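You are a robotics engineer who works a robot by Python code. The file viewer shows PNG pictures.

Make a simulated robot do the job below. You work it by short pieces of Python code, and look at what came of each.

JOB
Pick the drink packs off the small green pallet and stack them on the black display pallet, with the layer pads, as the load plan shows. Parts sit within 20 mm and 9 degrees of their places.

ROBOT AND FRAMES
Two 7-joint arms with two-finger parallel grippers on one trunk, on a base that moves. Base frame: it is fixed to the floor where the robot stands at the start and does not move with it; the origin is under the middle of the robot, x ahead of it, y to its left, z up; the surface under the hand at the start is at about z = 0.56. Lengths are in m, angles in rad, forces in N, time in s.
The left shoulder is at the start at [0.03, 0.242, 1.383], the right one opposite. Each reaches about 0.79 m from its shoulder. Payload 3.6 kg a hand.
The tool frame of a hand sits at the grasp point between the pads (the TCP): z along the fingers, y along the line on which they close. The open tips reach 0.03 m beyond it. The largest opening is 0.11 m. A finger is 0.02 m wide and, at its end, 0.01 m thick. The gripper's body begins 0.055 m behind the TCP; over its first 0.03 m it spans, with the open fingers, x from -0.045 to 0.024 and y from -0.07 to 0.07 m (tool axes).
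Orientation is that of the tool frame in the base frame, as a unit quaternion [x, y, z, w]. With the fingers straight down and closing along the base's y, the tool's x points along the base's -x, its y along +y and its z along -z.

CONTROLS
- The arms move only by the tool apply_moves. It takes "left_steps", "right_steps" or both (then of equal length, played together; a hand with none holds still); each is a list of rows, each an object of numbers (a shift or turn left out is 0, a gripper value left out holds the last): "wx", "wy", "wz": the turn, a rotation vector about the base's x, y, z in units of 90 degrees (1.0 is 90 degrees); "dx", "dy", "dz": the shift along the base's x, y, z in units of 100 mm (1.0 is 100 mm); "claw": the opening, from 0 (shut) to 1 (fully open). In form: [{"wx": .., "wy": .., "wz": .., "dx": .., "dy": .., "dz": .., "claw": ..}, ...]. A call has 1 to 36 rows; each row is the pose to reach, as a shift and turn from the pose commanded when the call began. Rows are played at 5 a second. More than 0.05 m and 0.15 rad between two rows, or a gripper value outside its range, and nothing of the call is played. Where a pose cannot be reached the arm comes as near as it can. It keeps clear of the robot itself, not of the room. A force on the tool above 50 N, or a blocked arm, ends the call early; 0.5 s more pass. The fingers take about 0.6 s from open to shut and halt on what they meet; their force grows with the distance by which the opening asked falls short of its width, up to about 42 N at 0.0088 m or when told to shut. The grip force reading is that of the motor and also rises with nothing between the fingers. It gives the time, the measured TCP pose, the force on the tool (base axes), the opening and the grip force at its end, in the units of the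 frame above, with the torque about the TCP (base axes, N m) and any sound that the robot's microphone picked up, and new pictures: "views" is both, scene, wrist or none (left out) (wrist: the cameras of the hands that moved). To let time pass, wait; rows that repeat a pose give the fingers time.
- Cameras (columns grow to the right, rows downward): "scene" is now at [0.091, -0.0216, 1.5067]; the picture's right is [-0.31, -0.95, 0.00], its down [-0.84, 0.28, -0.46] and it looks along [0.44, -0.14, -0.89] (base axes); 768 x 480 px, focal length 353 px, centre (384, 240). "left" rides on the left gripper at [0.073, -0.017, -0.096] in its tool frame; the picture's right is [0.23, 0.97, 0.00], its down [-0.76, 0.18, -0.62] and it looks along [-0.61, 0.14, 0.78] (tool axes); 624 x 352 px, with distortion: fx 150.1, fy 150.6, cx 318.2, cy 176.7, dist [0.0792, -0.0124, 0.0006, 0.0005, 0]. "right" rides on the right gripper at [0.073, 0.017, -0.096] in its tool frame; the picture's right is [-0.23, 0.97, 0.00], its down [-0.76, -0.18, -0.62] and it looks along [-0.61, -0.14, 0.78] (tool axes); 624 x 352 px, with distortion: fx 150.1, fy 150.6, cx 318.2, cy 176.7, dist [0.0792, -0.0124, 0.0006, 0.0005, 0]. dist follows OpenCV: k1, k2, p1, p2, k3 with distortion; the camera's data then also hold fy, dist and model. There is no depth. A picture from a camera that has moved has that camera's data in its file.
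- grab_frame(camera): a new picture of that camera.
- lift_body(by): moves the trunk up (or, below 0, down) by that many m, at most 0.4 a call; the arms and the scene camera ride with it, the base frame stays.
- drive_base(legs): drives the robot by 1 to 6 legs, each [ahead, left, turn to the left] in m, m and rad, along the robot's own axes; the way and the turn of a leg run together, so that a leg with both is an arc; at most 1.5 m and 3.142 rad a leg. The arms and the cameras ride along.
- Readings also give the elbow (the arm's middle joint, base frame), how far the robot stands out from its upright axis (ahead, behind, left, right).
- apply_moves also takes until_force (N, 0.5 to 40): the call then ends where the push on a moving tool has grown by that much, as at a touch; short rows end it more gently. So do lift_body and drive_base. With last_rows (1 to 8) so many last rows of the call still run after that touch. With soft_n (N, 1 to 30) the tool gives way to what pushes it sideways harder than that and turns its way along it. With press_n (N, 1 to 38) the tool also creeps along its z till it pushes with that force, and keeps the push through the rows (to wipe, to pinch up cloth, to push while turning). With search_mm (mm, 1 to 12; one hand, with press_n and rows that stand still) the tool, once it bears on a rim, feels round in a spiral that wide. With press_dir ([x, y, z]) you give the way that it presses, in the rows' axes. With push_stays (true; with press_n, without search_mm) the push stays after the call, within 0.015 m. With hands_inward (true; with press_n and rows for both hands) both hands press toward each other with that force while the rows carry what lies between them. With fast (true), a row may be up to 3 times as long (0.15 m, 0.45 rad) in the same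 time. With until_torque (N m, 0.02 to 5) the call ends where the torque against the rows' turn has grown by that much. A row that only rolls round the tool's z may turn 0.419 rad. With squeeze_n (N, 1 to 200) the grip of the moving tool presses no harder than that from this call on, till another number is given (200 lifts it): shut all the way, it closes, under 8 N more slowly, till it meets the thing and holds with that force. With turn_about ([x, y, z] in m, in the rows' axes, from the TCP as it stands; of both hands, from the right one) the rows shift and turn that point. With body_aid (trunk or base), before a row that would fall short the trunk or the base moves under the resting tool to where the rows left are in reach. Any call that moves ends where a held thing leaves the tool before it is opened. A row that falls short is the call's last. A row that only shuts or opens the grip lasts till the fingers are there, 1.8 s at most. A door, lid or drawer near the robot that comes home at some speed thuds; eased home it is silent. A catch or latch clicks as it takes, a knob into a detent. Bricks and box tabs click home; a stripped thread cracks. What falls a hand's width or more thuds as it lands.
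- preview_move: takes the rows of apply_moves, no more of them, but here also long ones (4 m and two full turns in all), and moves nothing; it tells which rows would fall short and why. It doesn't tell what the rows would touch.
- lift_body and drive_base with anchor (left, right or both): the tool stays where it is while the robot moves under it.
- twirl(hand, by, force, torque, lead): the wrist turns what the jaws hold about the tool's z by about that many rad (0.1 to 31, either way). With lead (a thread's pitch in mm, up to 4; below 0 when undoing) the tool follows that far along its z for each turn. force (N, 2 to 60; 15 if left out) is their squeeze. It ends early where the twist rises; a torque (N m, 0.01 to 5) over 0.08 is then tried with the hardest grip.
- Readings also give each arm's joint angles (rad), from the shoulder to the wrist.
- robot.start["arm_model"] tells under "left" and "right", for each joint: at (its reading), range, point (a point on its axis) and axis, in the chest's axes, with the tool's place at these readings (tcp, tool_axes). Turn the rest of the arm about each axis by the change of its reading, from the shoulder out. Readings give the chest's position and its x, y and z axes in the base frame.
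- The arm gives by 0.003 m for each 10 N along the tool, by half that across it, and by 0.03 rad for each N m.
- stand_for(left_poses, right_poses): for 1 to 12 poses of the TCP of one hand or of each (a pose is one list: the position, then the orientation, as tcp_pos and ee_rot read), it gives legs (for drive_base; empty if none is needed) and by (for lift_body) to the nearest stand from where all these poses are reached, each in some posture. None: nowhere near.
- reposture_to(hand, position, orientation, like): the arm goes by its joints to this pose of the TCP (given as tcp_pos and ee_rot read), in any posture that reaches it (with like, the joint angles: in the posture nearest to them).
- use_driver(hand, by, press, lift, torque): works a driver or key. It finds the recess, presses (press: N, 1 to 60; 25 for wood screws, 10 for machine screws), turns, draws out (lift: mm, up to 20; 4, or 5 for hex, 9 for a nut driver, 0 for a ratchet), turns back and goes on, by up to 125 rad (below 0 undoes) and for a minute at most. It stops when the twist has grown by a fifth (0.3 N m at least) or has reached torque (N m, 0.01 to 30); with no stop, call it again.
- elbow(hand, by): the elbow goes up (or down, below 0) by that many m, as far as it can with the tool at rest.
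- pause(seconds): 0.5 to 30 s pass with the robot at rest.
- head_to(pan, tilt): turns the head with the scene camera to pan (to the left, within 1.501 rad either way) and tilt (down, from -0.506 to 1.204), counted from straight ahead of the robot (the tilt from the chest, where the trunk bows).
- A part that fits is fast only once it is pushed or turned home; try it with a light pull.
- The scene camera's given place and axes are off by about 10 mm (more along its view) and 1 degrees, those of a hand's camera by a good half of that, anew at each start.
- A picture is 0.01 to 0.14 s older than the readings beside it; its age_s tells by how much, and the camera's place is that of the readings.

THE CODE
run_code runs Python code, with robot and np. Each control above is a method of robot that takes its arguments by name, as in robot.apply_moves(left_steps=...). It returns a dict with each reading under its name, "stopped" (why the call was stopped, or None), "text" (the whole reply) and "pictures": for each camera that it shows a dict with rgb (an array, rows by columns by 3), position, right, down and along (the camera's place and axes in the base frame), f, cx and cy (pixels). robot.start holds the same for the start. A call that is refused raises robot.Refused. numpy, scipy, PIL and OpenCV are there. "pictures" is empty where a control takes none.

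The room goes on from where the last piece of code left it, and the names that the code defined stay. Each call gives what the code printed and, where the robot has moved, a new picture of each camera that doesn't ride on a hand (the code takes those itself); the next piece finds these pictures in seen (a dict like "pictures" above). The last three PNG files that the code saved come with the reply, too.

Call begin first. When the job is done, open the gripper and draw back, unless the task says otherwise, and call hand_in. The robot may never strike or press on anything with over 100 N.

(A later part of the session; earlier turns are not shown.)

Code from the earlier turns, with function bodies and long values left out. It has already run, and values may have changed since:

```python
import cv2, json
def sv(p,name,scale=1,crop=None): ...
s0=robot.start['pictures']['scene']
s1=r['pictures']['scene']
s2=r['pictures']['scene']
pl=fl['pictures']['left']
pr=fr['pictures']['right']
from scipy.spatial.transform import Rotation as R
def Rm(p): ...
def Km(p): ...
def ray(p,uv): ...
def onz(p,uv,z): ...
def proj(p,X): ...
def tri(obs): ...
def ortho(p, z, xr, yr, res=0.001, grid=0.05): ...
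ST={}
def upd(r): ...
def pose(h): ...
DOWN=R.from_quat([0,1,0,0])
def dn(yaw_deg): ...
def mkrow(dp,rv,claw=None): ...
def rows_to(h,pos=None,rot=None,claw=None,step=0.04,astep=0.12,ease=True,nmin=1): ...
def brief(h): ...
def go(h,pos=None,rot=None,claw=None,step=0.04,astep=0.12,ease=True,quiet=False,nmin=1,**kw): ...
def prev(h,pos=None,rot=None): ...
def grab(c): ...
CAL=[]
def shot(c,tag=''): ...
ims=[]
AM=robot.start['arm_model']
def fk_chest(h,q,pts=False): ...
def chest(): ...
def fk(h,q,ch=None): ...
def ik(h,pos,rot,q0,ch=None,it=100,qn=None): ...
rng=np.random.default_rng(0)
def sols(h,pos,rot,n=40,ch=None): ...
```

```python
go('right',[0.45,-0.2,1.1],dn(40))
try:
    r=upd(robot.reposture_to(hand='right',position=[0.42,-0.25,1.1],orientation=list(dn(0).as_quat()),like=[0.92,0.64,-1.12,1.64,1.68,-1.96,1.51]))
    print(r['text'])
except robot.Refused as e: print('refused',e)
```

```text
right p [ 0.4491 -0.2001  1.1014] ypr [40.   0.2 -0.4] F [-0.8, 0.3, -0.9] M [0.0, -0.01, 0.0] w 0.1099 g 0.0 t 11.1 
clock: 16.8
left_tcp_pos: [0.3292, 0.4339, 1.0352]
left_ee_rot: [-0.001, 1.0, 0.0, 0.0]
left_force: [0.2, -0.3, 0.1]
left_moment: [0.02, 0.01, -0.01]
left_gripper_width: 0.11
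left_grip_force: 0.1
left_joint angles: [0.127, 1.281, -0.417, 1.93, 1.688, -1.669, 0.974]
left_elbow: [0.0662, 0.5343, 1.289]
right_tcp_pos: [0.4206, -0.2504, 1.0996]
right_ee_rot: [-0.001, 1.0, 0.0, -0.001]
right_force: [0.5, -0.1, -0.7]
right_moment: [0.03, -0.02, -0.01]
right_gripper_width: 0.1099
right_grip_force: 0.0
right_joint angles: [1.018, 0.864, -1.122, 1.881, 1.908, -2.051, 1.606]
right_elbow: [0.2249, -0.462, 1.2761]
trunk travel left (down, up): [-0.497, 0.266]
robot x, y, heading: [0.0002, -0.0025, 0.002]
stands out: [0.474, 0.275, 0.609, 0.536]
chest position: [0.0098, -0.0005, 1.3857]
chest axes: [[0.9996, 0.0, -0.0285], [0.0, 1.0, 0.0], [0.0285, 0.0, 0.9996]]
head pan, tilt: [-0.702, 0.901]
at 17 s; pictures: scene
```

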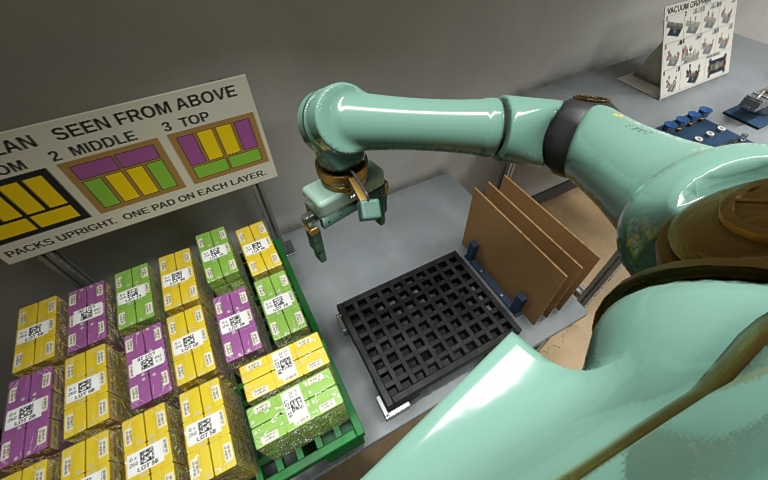

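```python
s3=shot('scene'); sv(s3,'b.png',3,(320,160,620,440))
upd(robot.head_to(pan=-0.1,tilt=1.1)); upd(robot.pause(seconds=0.5)); s4=shot('scene')
ims=[]
for pos,yaw in [([0.47,-0.08,1.0],0),([0.48,-0.05,0.95],-45),([0.45,-0.03,0.98],-80),([0.48,0.03,0.93],-11),([0.45,0.0,1.0],120),([0.45,0.0,0.95],170)]:
    if yaw==120: go('right',[0.45,0,1.0],dn(50))
    t=prev('right',pos,dn(yaw)); print(t)
    if 'every' in t:
        go('right',pos,dn(yaw)); upd(robot.pause(seconds=0.5)); ims.append(shot('right')['rgb']); print(ST['right_joint angles'],ST['right_elbow'])
while len(ims)<6: ims.append(ims[-1]*0)
sv(np.vstack([np.hstack(ims[:2]),np.hstack(ims[2:4]),np.hstack(ims[4:6])]),'a.png')
```

```text
every row is in reach
right p [ 0.469  -0.08    0.9992] ypr [0.  0.1 0. ] F [0.4, -0.1, 0.5] M [0.03, -0.01, -0.02] w 0.1099 g 0.0 t 20.8 
[0.97, 0.281, -1.227, 1.342, 1.564, -1.895, 1.566] [0.2855, -0.3019, 1.2129]
every row is in reach
right p [ 0.4813 -0.0491  0.9516] ypr [-45.   -0.1   0. ] F [0.6, -0.1, -0.4] M [-0.01, 0.0, 0.02] w 0.1099 g 0.1 t 23.5 
[0.923, 0.119, -1.216, 1.072, 1.401, -1.745, 2.197] [0.2824, -0.2548, 1.1925]
every row is in reach
right p [ 0.449  -0.0313  0.9786] ypr [-79.9   0.2   0. ] F [-0.6, -0.1, -0.6] M [0.0, -0.03, -0.02] w 0.1099 g 0.2 t 26.0 
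[0.895, 0.152, -1.197, 1.29, 1.459, -1.911, 3.011] [0.2745, -0.2606, 1.1872]
every row is in reach
right p [0.4804 0.0307 0.9292] ypr [-10.8  -0.2   0.2] F [-0.5, -0.1, -0.3] M [0.0, 0.01, 0.0] w 0.1099 g 0.0 t 29.4 
[0.962, -0.18, -1.26, 0.663, 1.316, -1.564, 1.485] [0.2764, -0.162, 1.2096]
right p [ 0.4506 -0.0006  1.0003] ypr [49.9  0.2  0.1] F [-0.6, -0.5, 0.3] M [-0.03, -0.05, 0.01] w 0.1099 g 0.1 t 32.6 
every row is in reach
right p [ 0.4493 -0.0002  1.0009] ypr [120.3  -0.1   0.1] F [-0.6, 0.0, 0.5] M [-0.01, -0.04, 0.01] w 0.1099 g 0.0 t 35.6 
[1.005, 0.094, -1.312, 1.251, 1.553, -1.88, -0.412] [0.2948, -0.2403, 1.2137]
every row is in reach
right p [0.4488 0.0007 0.9492] ypr [169.9   0.1  -0.4] F [0.6, -0.8, -0.2] M [0.0, -0.01, -0.02] w 0.1099 g 0.0 t 38.4 
[0.946, 0.058, -1.347, 1.114, 1.431, -1.707, -1.414] [0.2831, -0.2271, 1.1993]
at 39 s; pictures: scene, b.png, a.png
```

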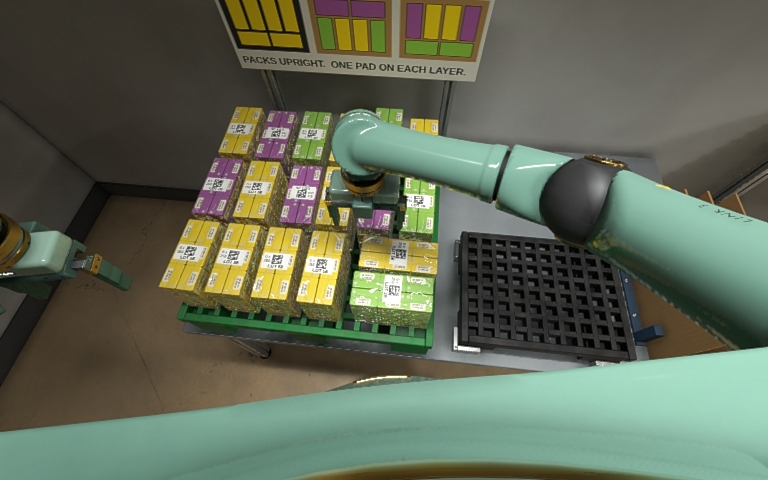

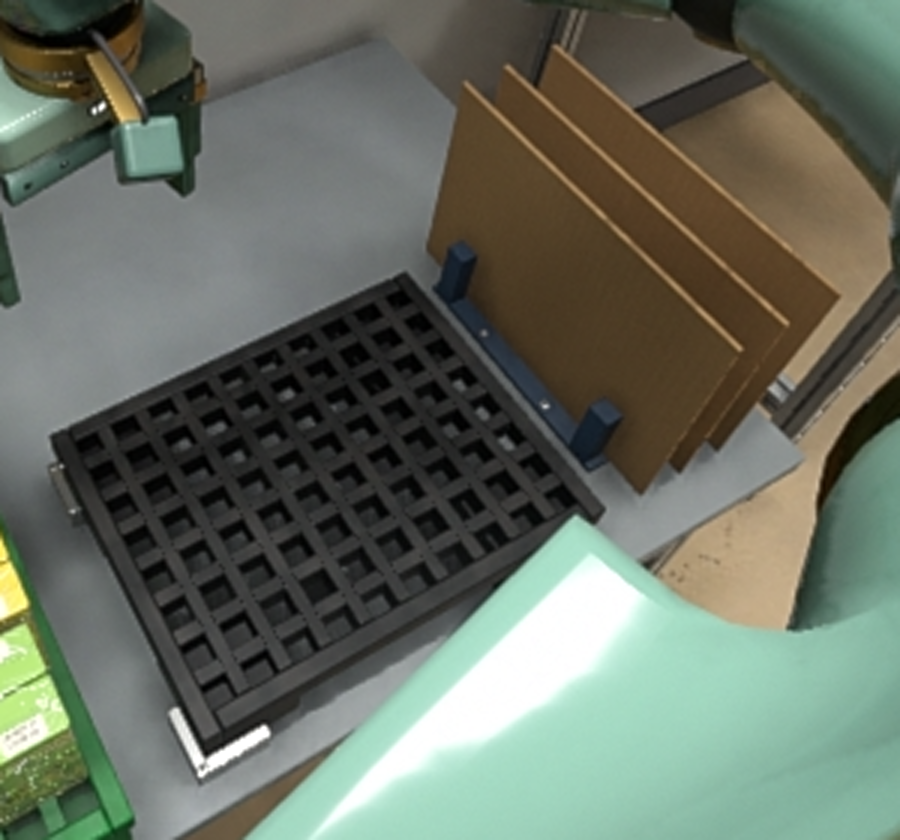

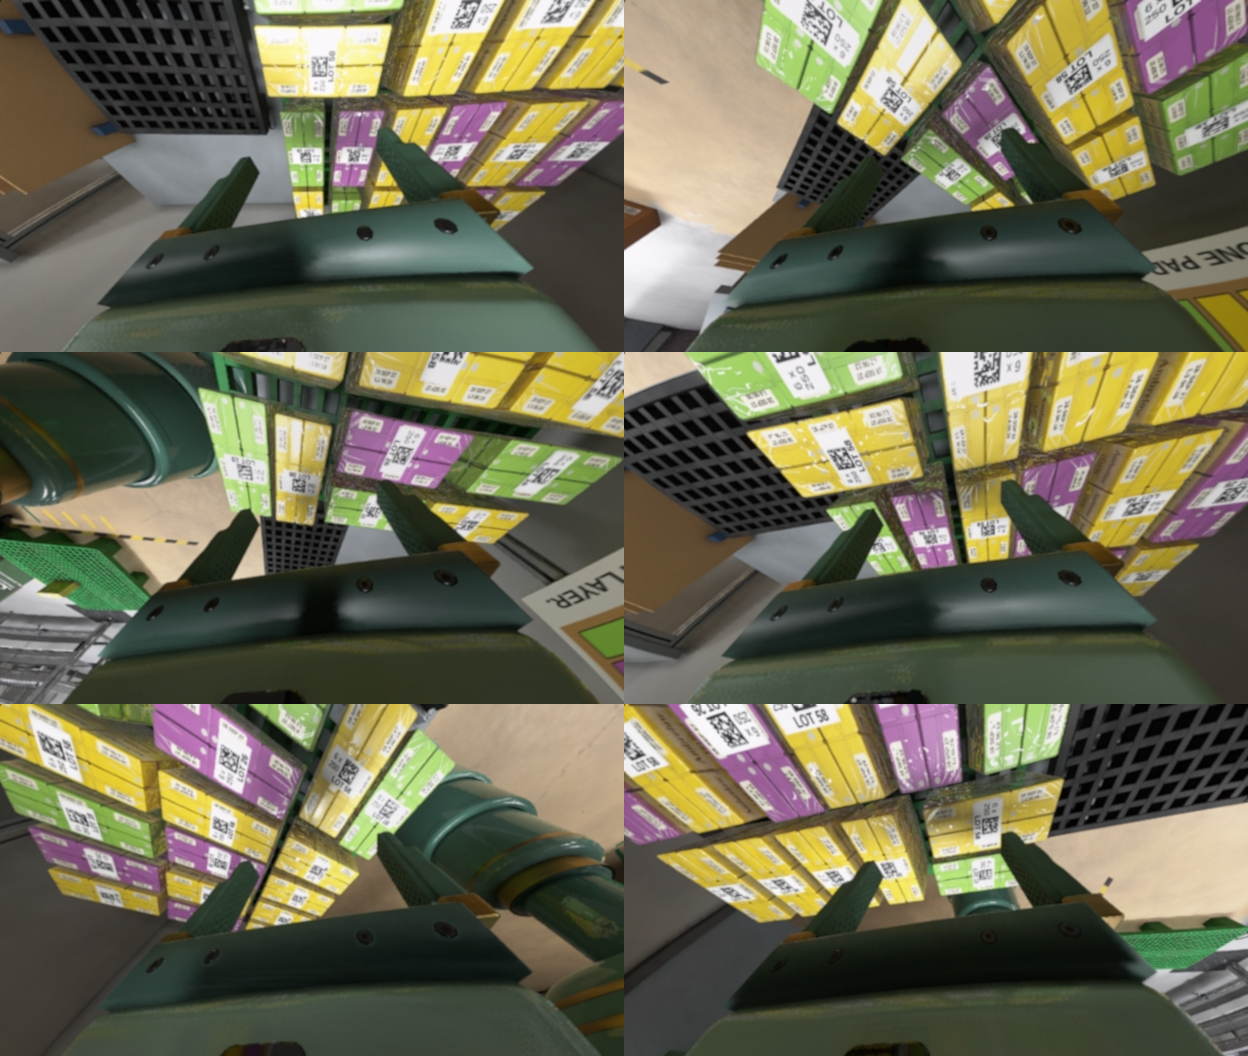

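```python
go('right',[0.42,-0.15,1.05],dn(80)); go('right',[0.40,-0.35,1.08],dn(-11))
ims=[]
for pos,yaw in [([0.47,0.25,1.0],0),([0.48,0.18,0.95],45),([0.45,0.12,0.98],90),([0.48,0.2,0.93],-11),([0.46,0.25,1.0],-60),([0.45,0.2,0.95],-100)]:
    t=prev('left',pos,dn(yaw)); print(t)
    if 'every' in t:
        go('left',pos,dn(yaw)); upd(robot.pause(seconds=0.5)); ims.append(shot('left')['rgb']); print(ST['left_joint angles'],ST['left_elbow'])
while len(ims)<6: ims.append(ims[-1]*0)
sv(np.vstack([np.hstack(ims[:2]),np.hstack(ims[2:4]),np.hstack(ims[4:6])]),'a.png')
go('left',[0.33,0.45,1.08],dn(-11))
for pan,tilt in[(0.3,0.9),(-0.3,0.8),(0,1.0),(-0.5,1.1)]:
    upd(robot.head_to(pan=pan,tilt=tilt)); upd(robot.pause(seconds=0.5)); shot('scene')
```

```text
right p [ 0.4202 -0.1514  1.0494] ypr [79.9  0.1 -0.1] F [0.5, -0.3, -0.1] M [-0.01, 0.03, 0.03] w 0.1099 g 0.1 t 42.5 
right p [ 0.4014 -0.3489  1.0808] ypr [-10.8  -0.3   0.3] F [0.6, 0.0, 0.2] M [-0.02, -0.03, 0.01] w 0.1099 g 0.1 t 46.2 
every row is in reach
left p [0.4705 0.2513 0.9992] ypr [0.1 0.1 0. ] F [0.0, -0.3, -0.1] M [-0.02, 0.01, -0.01] w 0.11 g 0.0 t 48.4 
[0.693, 0.56, -0.763, 1.492, 1.517, -2.061, 1.272] [0.2169, 0.3912, 1.1816]
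every row is in reach
left p [0.48   0.1793 0.9498] ypr [44.9  0.   0.3] F [0.0, 0.7, 0.1] M [0.0, 0.0, -0.03] w 0.11 g 0.1 t 51.1 
[0.684, 0.335, -0.798, 1.292, 1.3, -1.946, 2.009] [0.23, 0.3245, 1.1589]
every row is in reach
left p [0.4513 0.1197 0.9803] ypr [89.7  0.2 -0.2] F [-0.5, 0.3, -0.7] M [0.01, -0.02, 0.01] w 0.11 g 0.1 t 53.9 
[0.565, 0.166, -0.637, 1.464, 1.267, -2.271, 3.009] [0.2103, 0.2731, 1.1281]
every row is in reach
left p [0.4801 0.2001 0.9289] ypr [-11.1  -0.   -0.1] F [-1.3, 0.5, 0.3] M [0.03, -0.01, 0.01] w 0.11 g 0.0 t 58.1 
[0.674, 0.365, -0.81, 1.236, 1.267, -1.838, 0.935] [0.2235, 0.3332, 1.1571]
every row is in reach
left p [0.46   0.2498 0.9992] ypr [-59.7  -0.3  -0.1] F [-0.8, 0.3, -0.7] M [-0.02, 0.03, 0.07] w 0.11 g 0.0 t 61.0 
[0.696, 0.602, -0.813, 1.546, 1.541, -2.028, 0.262] [0.2113, 0.4041, 1.1834]
every row is in reach
left p [0.4518 0.1989 0.9505] ypr [-100.3    0.2    0.1] F [0.4, -0.1, -0.5] M [-0.04, 0.0, -0.03] w 0.11 g 0.0 t 63.4 
[0.674, 0.485, -0.915, 1.454, 1.386, -1.897, -0.442] [0.2198, 0.3703, 1.1665]
left p [0.3285 0.4501 1.0801] ypr [-10.8  -0.1   0. ] F [0.5, 0.2, -0.4] M [-0.01, 0.0, 0.02] w 0.11 g 0.0 t 67.2
at 74 s; pictures: scene, a.png
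```

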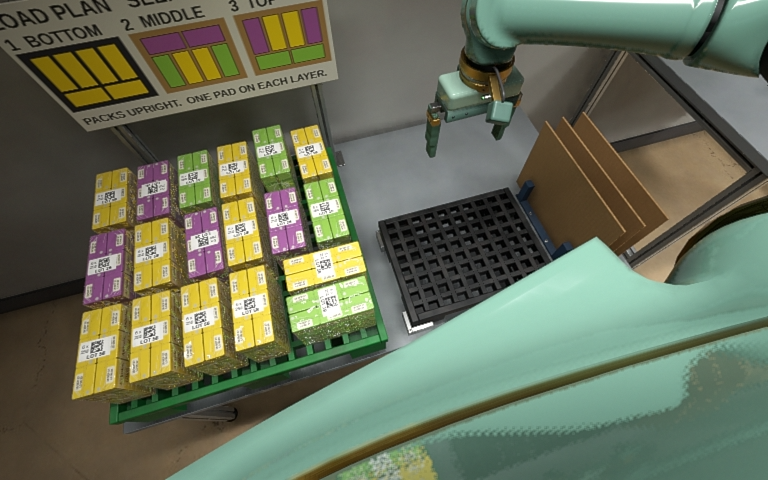

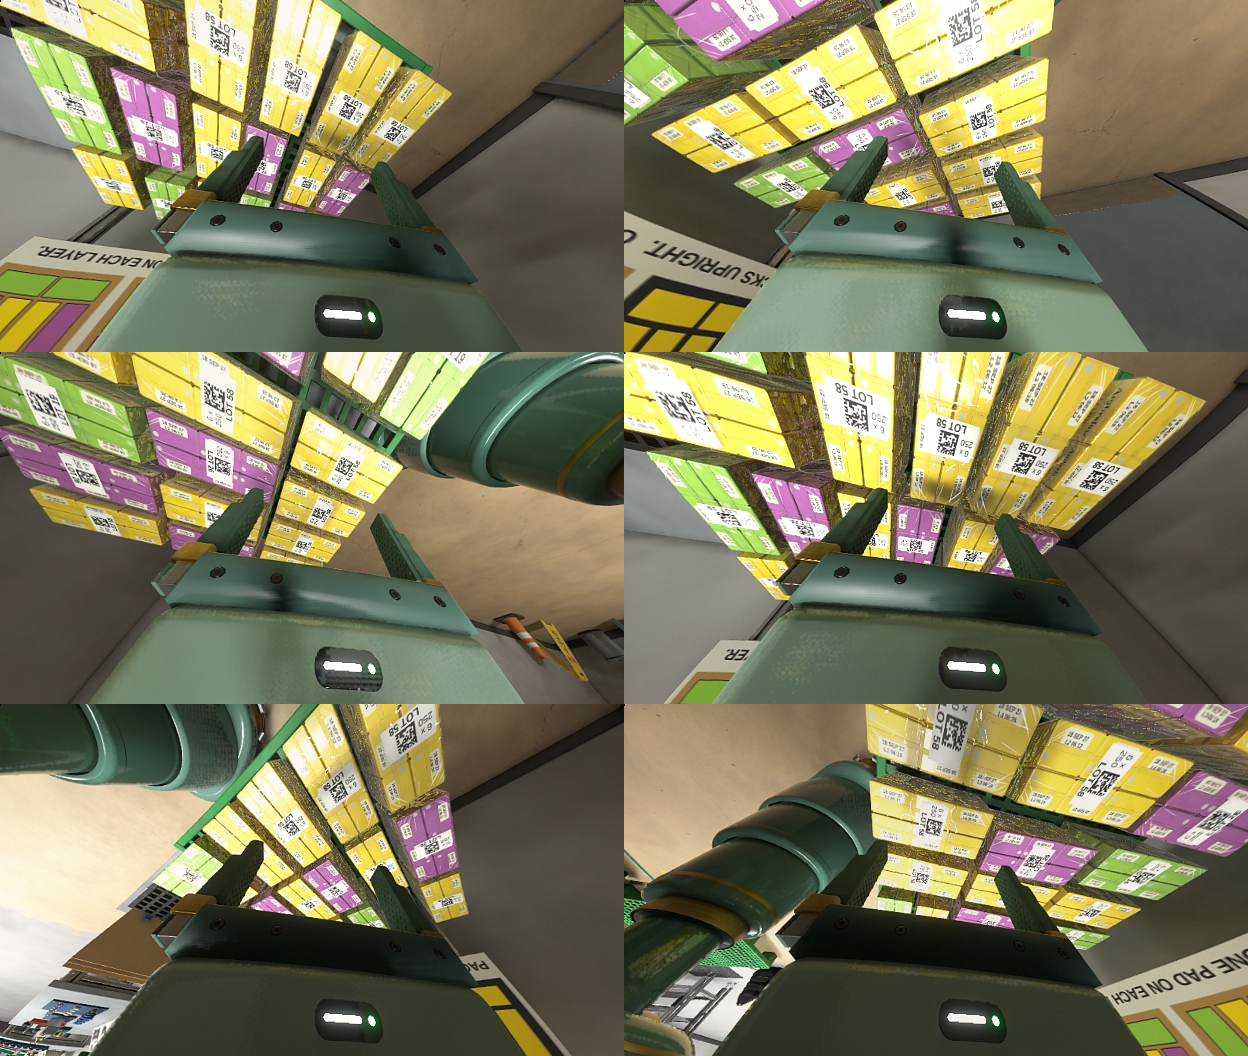

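```python
from scipy.optimize import least_squares
import pickle
CORR={'scene':np.zeros(6),'left':np.zeros(6),'right':np.zeros(6)}
def fix(p,c=None):
    c=CORR[p['cam']] if c is None else c
    raw=p.get('raw',p); M=Rm(raw); M2=M@R.from_rotvec(c[3:]).as_matrix()
    q=dict(raw); q['raw']=raw; q['position']=raw['position']+M@c[:3]; q['right'],q['down'],q['along']=M2.T
    return q
def patch(p,c,z,half,res=0.001,yaw=0):
    n=int(round(half/res)); g=np.arange(n,-n-1,-1)*res
    B,A=np.meshgrid(g,g); cs,sn=np.cos(yaw),np.sin(yaw)
    P=np.c_[c[0]+cs*A.ravel()-sn*B.ravel(),c[1]+sn*A.ravel()+cs*B.ravel(),np.full(A.size,z)]
    uv=np.nan_to_num(proj(p,P),nan=-50).reshape(A.shape+(2,)).astype(np.float32)
    return cv2.remap(p['rgb'],uv[...,0],uv[...,1],cv2.INTER_LINEAR)
def feat(im,s=1.2):
    f=im[...,2].astype(np.float32); return cv2.GaussianBlur(f,(0,0),s)
def subpix(m):
    _,mx,_,(u,v)=cv2.minMaxLoc(m)
    if 0<u<m.shape[1]-1 and 0<v<m.shape[0]-1:
        du=0.5*(m[v,u-1]-m[v,u+1])/(m[v,u-1]-2*mx+m[v,u+1]); dv=0.5*(m[v-1,u]-m[v+1,u])/(m[v-1,u]-2*mx+m[v+1,u])
        return mx,u+du,v+dv
    return -1,u,v
# label centres in the s0 ortho at z=.815
lab=np.array([(307,179),(425,211),(542,227),(658,247),(783,237),(895,295),(260,396),(375,424),(510,454),(610,470),(728,493),(848,517),(210,614),(326,641),(445,664),(562,691),(774,680),(745,776)])
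L0=np.c_[0.95-lab[:,1]*0.0008,0.55-lab[:,0]*0.0008]
NAMES=['F1','F2','F3','F4','F5','F6','M1','M2','M3','M4','M5','M6','N1','N2','N3','N4','X1','X2']
COL=dict(zip(NAMES,'YPGYGYPYPYPGYYYYYG'))
def collect(Xs,ref,search=0.025,th=0.6):
    obs=[]
    for j,X in enumerate(Xs):
        Xr=onz(fix(ref),REFUV[j],X[2])
        T=feat(patch(fix(ref),Xr,X[2],0.03))
        for i,p in enumerate(CAL):
            q=fix(p); uv=proj(q,X)[0]
            if not(10<uv[0]<p['rgb'].shape[1]-10 and 10<uv[1]<p['rgb'].shape[0]-10): continue
            S=feat(patch(q,X,X[2],0.03+search))
            mx,u,v=subpix(cv2.matchTemplate(S,T,cv2.TM_CCOEFF_NORMED))
            if mx>th:
                Xm=X+[search-v*0.001,search-u*0.001,0]
                obs.append((i,j,proj(q,Xm)[0],mx))
    return obs
Xs=np.c_[L0,np.full(18,0.815)]; REFUV=proj(s0,Xs)
obs=collect(Xs,s0,0.035); print(len(obs))
def ba(obs,Xs,flat=True):
    cams=['scene','left','right']
    I=np.array([o[0] for o in obs]);J=np.array([o[1] for o in obs]);UV=np.array([o[2] for o in obs])
    def res(x):
        X=np.c_[x[19:].reshape(-1,2),np.full(18,x[18])]; out=np.zeros_like(UV)
        for i in set(I):
            p=CAL[i]; k=cams.index(p['cam']); m=I==i
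            out[m]=np.nan_to_num(proj(fix(p,x[6*k:6*k+6]),X[J[m]])-UV[m],nan=50)
        return np.r_[out.ravel(),x[:18]/np.tile([.01]*3+[.015]*3,3)*0.3]
    x0=np.r_[np.concatenate([CORR[c] for c in cams]),Xs[0,2],Xs[:,:2].ravel()]
    s=least_squares(res,x0,loss='soft_l1',f_scale=0.6,x_scale=0.01)
    for k,c in enumerate(cams): CORR[c]=s.x[6*k:6*k+6]
    e=np.linalg.norm(res(s.x)[:-18].reshape(-1,2),axis=1)
    print('median err',np.median(e),'90%',np.percentile(e,90),'z',s.x[18]); print(CORR)
    print([ (CAL[i]['cam'][0],int((I==i).sum()),round(float(np.median(e[I==i])),2)) for i in sorted(set(I))])
    return np.c_[s.x[19:].reshape(-1,2),np.full(18,s.x[18])]
Xs=ba(obs,Xs)
obs=collect(Xs,s0,0.01,0.7); print(len(obs)); Xs=ba(obs,Xs)
print(Xs)
```

```text
266
median err 0.25641318858313455 90% 1.0593503071813053 z 0.8291470055051555
{'scene': array([-0.0021, -0.005 ,  0.0028,  0.0141, -0.0134,  0.0067]), 'left': array([-0.0016, -0.0017, -0.0048, -0.0046, -0.0071,  0.0012]), 'right': array([ 0.0065, -0.0022,  0.0072, -0.0179, -0.001 , -0.0094])}
[('s', 18, 0.12), ('s', 15, 0.2), ('s', 16, 0.2), ('l', 9, 0.33), ('r', 6, 0.45), ('r', 8, 0.46), ('r', 9, 0.92), ('s', 16, 0.17), ('s', 18, 0.12), ('r', 8, 0.93), ('r', 4, 1.04), ('r', 4, 0.54), ('r', 4, 0.62), ('r', 8, 0.54), ('r', 4, 1.26), ('l', 10, 1.01), ('l', 7, 0.82), ('l', 9, 0.64), ('l', 9, 0.49), ('l', 8, 0.48), ('l', 4, 0.47), ('s', 18, 0.19), ('s', 18, 0.14), ('s', 18, 0.14), ('s', 18, 0.17)]
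274
median err 0.19315748520494175 90% 0.791065838959417 z 0.8291061055950493
{'scene': array([-0.0021, -0.0043,  0.0027,  0.0149, -0.0133,  0.007 ]), 'left': array([-0.002 , -0.0017, -0.0053, -0.0049, -0.0062,  0.0023]), 'right': array([ 0.0059, -0.0006,  0.0088, -0.0098,  0.0015, -0.008 ])}
[('s', 18, 0.12), ('s', 15, 0.13), ('s', 16, 0.12), ('l', 8, 0.28), ('r', 8, 0.45), ('r', 8, 0.27), ('r', 10, 0.27), ('s', 16, 0.17), ('s', 18, 0.11), ('r', 7, 0.53), ('r', 5, 0.76), ('r', 5, 0.54), ('r', 5, 0.53), ('r', 11, 0.44), ('r', 5, 0.37), ('l', 9, 0.8), ('l', 7, 0.71), ('l', 8, 0.46), ('l', 8, 0.65), ('l', 8, 0.43), ('l', 7, 0.6), ('s', 18, 0.16), ('s', 18, 0.12), ('s', 18, 0.08), ('s', 18, 0.14)]
[[ 0.8277  0.3125  0.8291]
 [ 0.8004  0.2171  0.8291]
 [ 0.7864  0.1229  0.8291]
 [ 0.7697  0.03    0.8291]
 [ 0.7764 -0.0698  0.8291]
 [ 0.729  -0.1583  0.8291]
 [ 0.6511  0.3485  0.8291]
 [ 0.6278  0.2563  0.8291]
 [ 0.6025  0.1483  0.8291]
 [ 0.5891  0.0684  0.8291]
 [ 0.5701 -0.0257  0.8291]
 [ 0.55   -0.1208  0.8291]
 [ 0.4751  0.387   0.8291]
 [ 0.4529  0.294   0.8291]
 [ 0.434   0.1992  0.8291]
 [ 0.412   0.106   0.8291]
 [ 0.42   -0.0622  0.8291]
 [ 0.344  -0.0391  0.8291]]
at 74 s; pictures: none, as the robot has not moved
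```

```python
ZT=0.829
SC=[p for p in CAL if p['cam']=='scene']
ims=[ortho(fix(p),ZT,(0.25,0.95),(-0.25,0.48),0.0006,grid=0).astype(np.float32) for p in [SC[0],SC[4],SC[5],SC[6],SC[7],SC[8]]]
m=np.median(np.stack(ims),0).astype(np.uint8)
sv(m,'a.png')
sv(SC[-1],'b.png',4,(360,100,680,350))
```

```text
at 74 s; pictures: a.png, b.png
```

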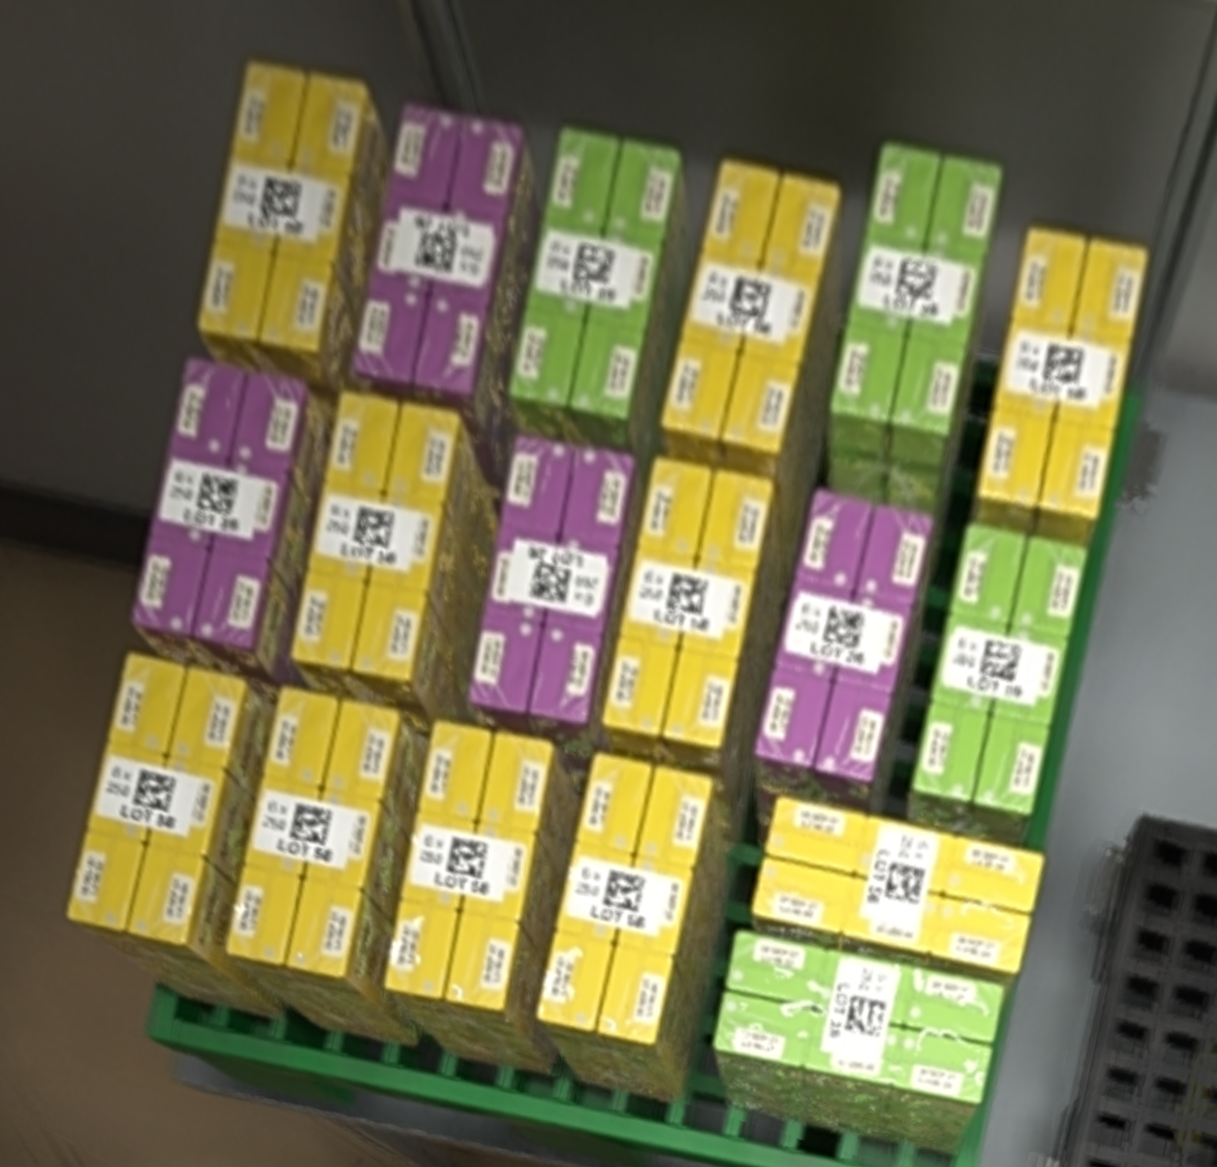

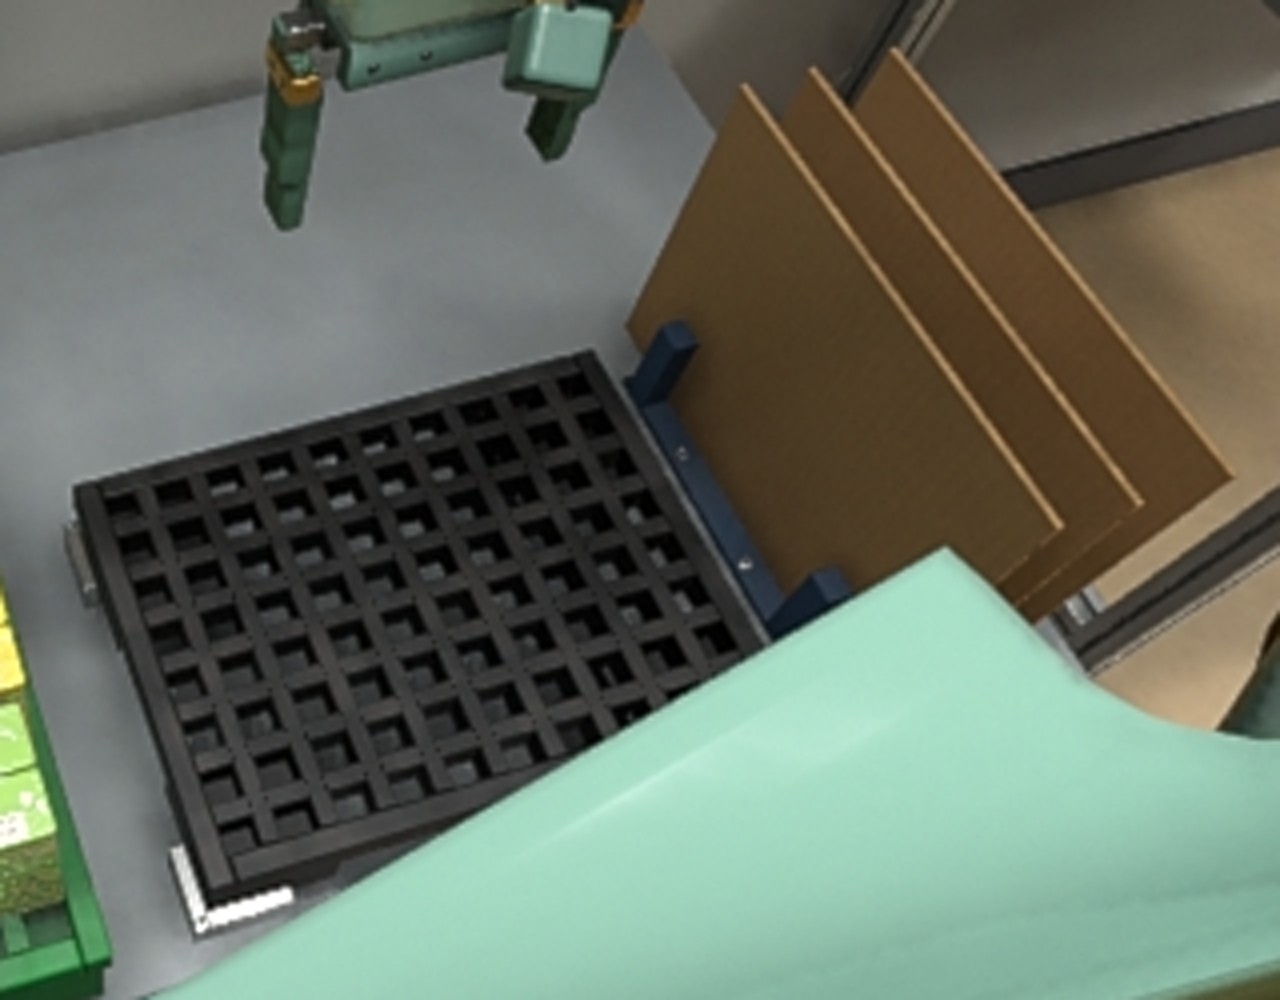

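```python
from scipy import ndimage as ndi
from scipy.optimize import minimize
PL,PW=0.162,0.072
def bright(im): return im.astype(np.float32).max(2)
def fitrect(imgs,c,yaw,z,free=False,rng_=0.008):
    # edge fit of the bright top face
    B=np.median(np.stack([bright(patch(p,c,z,0.12,0.001,yaw)) for p in imgs]),0)
    B=cv2.GaussianBlur(B,(0,0),0.8)
    def score(x):
        a,b,t=x[:3]; L,W=(x[3],x[4]) if free else (PL*1e3,PW*1e3)
        t=np.radians(t); s=0
        la=np.linspace(-L/2+6,L/2-6,50); wa=np.linspace(-W/2+6,W/2-6,24)
        for A,Bv,na,nb in [(la,np.full(50,W/2),0,1),(la,np.full(50,-W/2),0,-1),(np.full(24,L/2),wa,1,0),(np.full(24,-L/2),wa,-1,0)]:
            v=[]
            for d in(-1.5,1.5):
                A2=A+na*d;B2=Bv+nb*d
                X=a+np.cos(t)*A2-np.sin(t)*B2; Y=b+np.sin(t)*A2+np.cos(t)*B2
                v.append(ndi.map_coordinates(B,[120-X,120-Y],order=1))
            s+=np.sum(v[0]-v[1])
        return -s/148
    g=np.arange(-rng_*1e3,rng_*1e3+1,2)
    best=min(((score(np.r_[a,b,t,PL*1e3,PW*1e3]),a,b,t) for a in g for b in g for t in(-3,0,3)))
    x0=np.r_[best[1:],[PL*1e3,PW*1e3] if free else []]
    s=minimize(score,x0,method='Nelder-Mead',options=dict(initial_simplex=np.vstack([x0,x0+np.eye(len(x0))]),xatol=0.02,fatol=0.01))
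    a,b,t=s.x[:3]; cs,sn=np.cos(yaw),np.sin(yaw)
    return np.array([c[0]+(cs*a-sn*b)*1e-3,c[1]+(sn*a+cs*b)*1e-3]),yaw+np.radians(t),s.x[3:],-s.fun
SG=[fix(SC[i]) for i in(0,4,5,6,7,8)]
PK={}
for n,X in zip(NAMES,Xs):
    y0=np.radians(-11 if n[0]!='X' else 79)
    c,y,d,sc=fitrect(SG,X,y0,ZT,True); PK[n]=(c,y)
    print(n,COL[n],c,round(np.degrees(y),1),d,round(sc))
ims=[];BP=[]
for pos,yaw in [([0.42,-0.42,1.0],-11),([0.45,-0.35,1.0],-60),([0.36,-0.48,1.0],40),([0.38,-0.55,1.02],79)]:
    t=prev('right',pos,dn(yaw)); print(t)
    if 'every' in t:
        go('right',pos,dn(yaw)); upd(robot.pause(seconds=0.5)); p=shot('right'); BP.append(p); ims.append(p['rgb'])
while len(ims)<4: ims.append(ims[-1]*0)
sv(np.vstack([np.hstack(ims[:2]),np.hstack(ims[2:4])]),'a.png',1.5)
```

```text
F1 Y [0.8259 0.3108] -11.0 [164.0783  72.9952] 44
F2 P [0.8006 0.2186] -11.0 [163.0238  70.0156] 34
F3 G [0.7864 0.1235] -11.5 [163.243  71.155] 50
F4 Y [0.7663 0.0298] -13.3 [164.1978  72.4311] 68
F5 G [ 0.777  -0.0695] -11.5 [163.7566  71.3598] 56
F6 Y [ 0.7266 -0.1573] -11.0 [163.9958  72.0663] 81
M1 P [0.6489 0.3487] -12.1 [162.6049  70.3745] 39
M2 Y [0.6285 0.2547] -11.0 [163.0201  72.0086] 62
M3 P [0.6026 0.1499] -10.2 [162.6594  69.9912] 53
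M4 Y [0.5885 0.0675] -11.4 [163.845   72.1958] 83
M5 P [ 0.5686 -0.026 ] -13.2 [162.8938  70.6321] 68
M6 G [ 0.5488 -0.1194] -12.0 [163.2604  72.5604] 84
N1 Y [0.4709 0.3863] -13.1 [163.347   72.6259] 63
N2 Y [0.4509 0.2927] -12.0 [163.5281  72.3328] 70
N3 Y [0.4312 0.1992] -11.0 [163.6     72.0062] 86
N4 Y [0.4111 0.1054] -12.6 [164.0103  72.6026] 98
X1 Y [ 0.4194 -0.0583] 77.3 [163.9954  72.7475] 105
X2 G [ 0.3399 -0.0349] 78.4 [163.9522  72.0096] 95
every row is in reach
right p [ 0.4196 -0.4192  0.9992] ypr [-11.3   0.2  -0. ] F [-0.4, -0.4, -0.3] M [-0.01, -0.01, 0.0] w 0.1099 g 0.1 t 75.8 
every row is in reach
right p [ 0.4502 -0.3517  1.0009] ypr [-59.7   0.1  -0.2] F [0.3, -0.9, -0.2] M [0.01, -0.03, 0.01] w 0.1099 g 0.0 t 78.7 
every row is in reach
right p [ 0.3579 -0.4783  0.9992] ypr [39.5 -0.3  0.4] F [0.3, -0.5, 0.4] M [0.06, 0.0, -0.02] w 0.1099 g 0.0 t 83.1 
every row is in reach
right p [ 0.3823 -0.5504  1.0211] ypr [79.4  0.1  0.1] F [0.6, -0.7, 0.9] M [0.02, 0.01, 0.01] w 0.1099 g 0.0 t 85.5
at 86 s; pictures: scene, a.png
```

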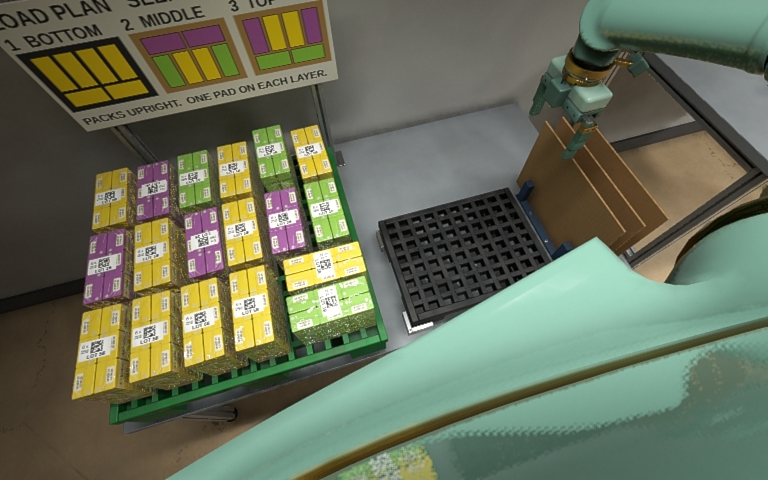

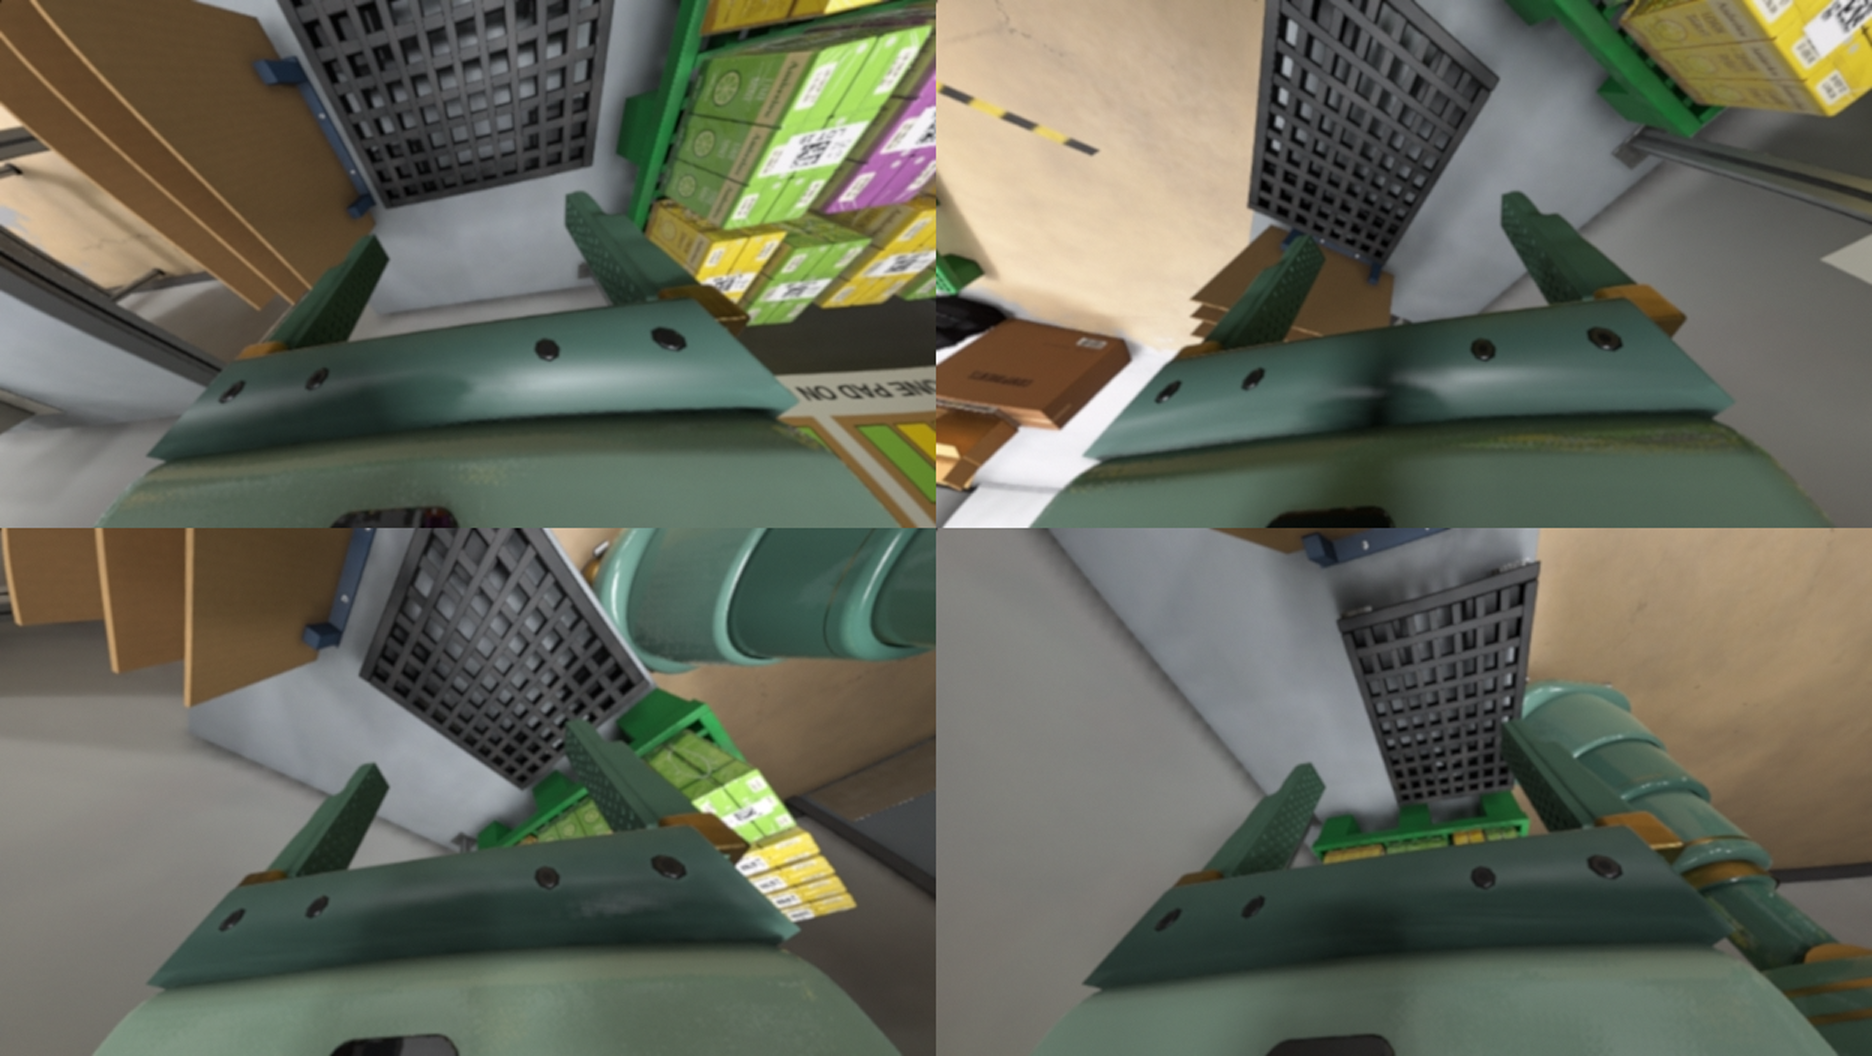

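```python
def U(x,y,s=1,o=(0,0)): return np.array([(x+0.5)/s-0.5+o[0],(y+0.5)/s-0.5+o[1]])
S=fix(SC[-1]); B=[fix(p) for p in BP]; o=(360,100); S3=fix(s3); o3=(320,160)
print('FL',tri([(S,U(75,485,4,o)),(B[0],U(592,165,1.5)),(B[1],U(563,78,1.5)),(B[2],U(523,262,1.5)),(B[3],U(463,277,1.5))]))
print('FR',tri([(S,U(594,350,4,o)),(B[0],U(384,208,1.5)),(B[1],U(460,263,1.5)),(B[2],U(360,147,1.5)),(B[3],U(402,93,1.5))]))
print('NL',tri([(S,U(215,890,4,o)),(B[2],U(653,155,1.5))]))
print('NR',tri([(S3,U(604,511,3,o3)),(B[1],U(312,207,1.5)),(B[3],U(603,34,1.5))]))
print('pad1 far top',tri([(S,U(745,85,4,o)),(B[2],U(188,177,1.5))]))
print('pad2 far top',tri([(S,U(813,68,4,o)),(B[2],U(115,143,1.5))]))
print('pad3 far top',tri([(S,U(894,49,4,o)),(B[2],U(18,96,1.5))]))
print('pad1 near top',tri([(S,U(1061,526,4,o)),(B[1],U(255,300,1.5))]))
print('pad2 near top',tri([(S,U(1141,503,4,o)),(B[1],U(254,317,1.5))]))
print('pad3 near top',tri([(S,U(1234,477,4,o)),(B[1],U(255,335,1.5))]))
print('pad1 far bottom',tri([(S,U(626,326,4,o)),(B[2],U(318,132,1.5))]))
print('post top',tri([(S,U(681,335,4,o)),(B[2],U(316,108,1.5)),(B[0],U(355,211,1.5))]))
print('table far right',tri([(S3,U(383,39,3,o3)),(B[2],U(187,207,1.5))]))
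print('green NR',tri([(S,U(108,961,4,o)),(B[2],U(706,175,1.5))]))
```

```text
FL (array([ 0.5511, -0.2528,  0.6573]), [array([-0.2,  0.5]), array([-0.1, -0.3]), array([-0.9,  0.2]), array([-0.4,  0. ]), array([-0.4,  0.6])])
FR (array([ 0.4798, -0.6477,  0.6367]), [array([-2.8,  0.6]), array([3.5, 0.8]), array([-5.7,  0. ]), array([-0.9,  1.1]), array([-4.4, -1.8])])
NL (array([ 0.2587, -0.1917,  0.6635]), [array([-0.1, -0.1]), array([ 0.1, -0.2])])
NR (array([ 0.1788, -0.5796,  0.6537]), [array([-0.1, -0.1]), array([-0.5, -0.3]), array([-0.5, -0.1])])
pad1 far top (array([ 0.5165, -0.7413,  0.8247]), [array([-0. ,  0.1]), array([-0.2,  0.1])])
pad2 far top (array([ 0.5072, -0.792 ,  0.8242]), [array([ 0.1, -0.1]), array([0.4, 0. ])])
pad3 far top (array([ 0.4877, -0.8385,  0.8347]), [array([ 0.3, -0.1]), array([0.9, 0.3])])
pad1 near top (array([ 0.1755, -0.6709,  0.8237]), [array([ 0.1, -0.1]), array([-0. , -0.1])])
pad2 near top (array([ 0.1645, -0.7185,  0.825 ]), [array([ 0.1, -0. ]), array([-0., -0.])])
pad3 near top (array([ 0.152 , -0.7786,  0.8236]), [array([ 0.2, -0.3]), array([-0. , -0.3])])
pad1 far bottom (array([ 0.511 , -0.7375,  0.5759]), [array([0., 0.]), array([-0.,  0.])])
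post top (array([ 0.4502, -0.7093,  0.6486]), [array([-0.6,  0.8]), array([-0.7,  1.4]), array([-1. , -0.5])])
table far right (array([ 0.7872, -0.9569,  0.5944]), [array([ 0.6, -1.1]), array([ 2.5, -0.1])])
green NR (array([ 0.247 , -0.1123,  0.6938]), [array([-0.1, -0.1]), array([ 0.1, -0.1])])
at 86 s; pictures: none, as the robot has not moved
```

```python
ZB=0.657
a=ortho(S3,ZB,(0.1,0.65),(-0.75,-0.1),0.001); b=ortho(B[1],ZB,(0.1,0.65),(-0.75,-0.1),0.001); c=ortho(B[2],ZB,(0.1,0.65),(-0.75,-0.1),0.001); d=ortho(B[3],ZB,(0.1,0.65),(-0.75,-0.1),0.001)
sv(np.vstack([np.hstack([a,b]),np.hstack([c,d])]),'a.png')
# plan rectified
src=np.float32([U(629,354,2),U(1128,417,2),U(1073,602,2),U(651,521,2)])
P1=fix(s1)
# solve the sign as a vertical-ish rectangle
d4=ray(P1,src)
def rs(t):
    X=P1['position']+d4*np.r_[1,t][:,None]
    return np.r_[X[0]+X[2]-X[1]-X[3]]
t=least_squares(rs,[1,1,1]).x; X=P1['position']+d4*np.r_[1,t][:,None]
w,h=np.linalg.norm(X[1]-X[0]),np.linalg.norm(X[3]-X[0]); print(w,h,(X[1]-X[0])/w,(X[3]-X[0])/h)
Hm=cv2.getPerspectiveTransform(src,np.float32([[0,0],[1500,0],[1500,1500*h/w],[0,1500*h/w]]))
sv(cv2.warpPerspective(s1['rgb'],Hm,(1500,int(1500*h/w)),flags=cv2.INTER_CUBIC),'b.png')
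```

```text
0.6303174983889709 0.28380707275836514 [-0.2003 -0.9797 -0.0035] [-0.0078 -0.0028 -1.    ]
at 86 s; pictures: a.png, b.png
```

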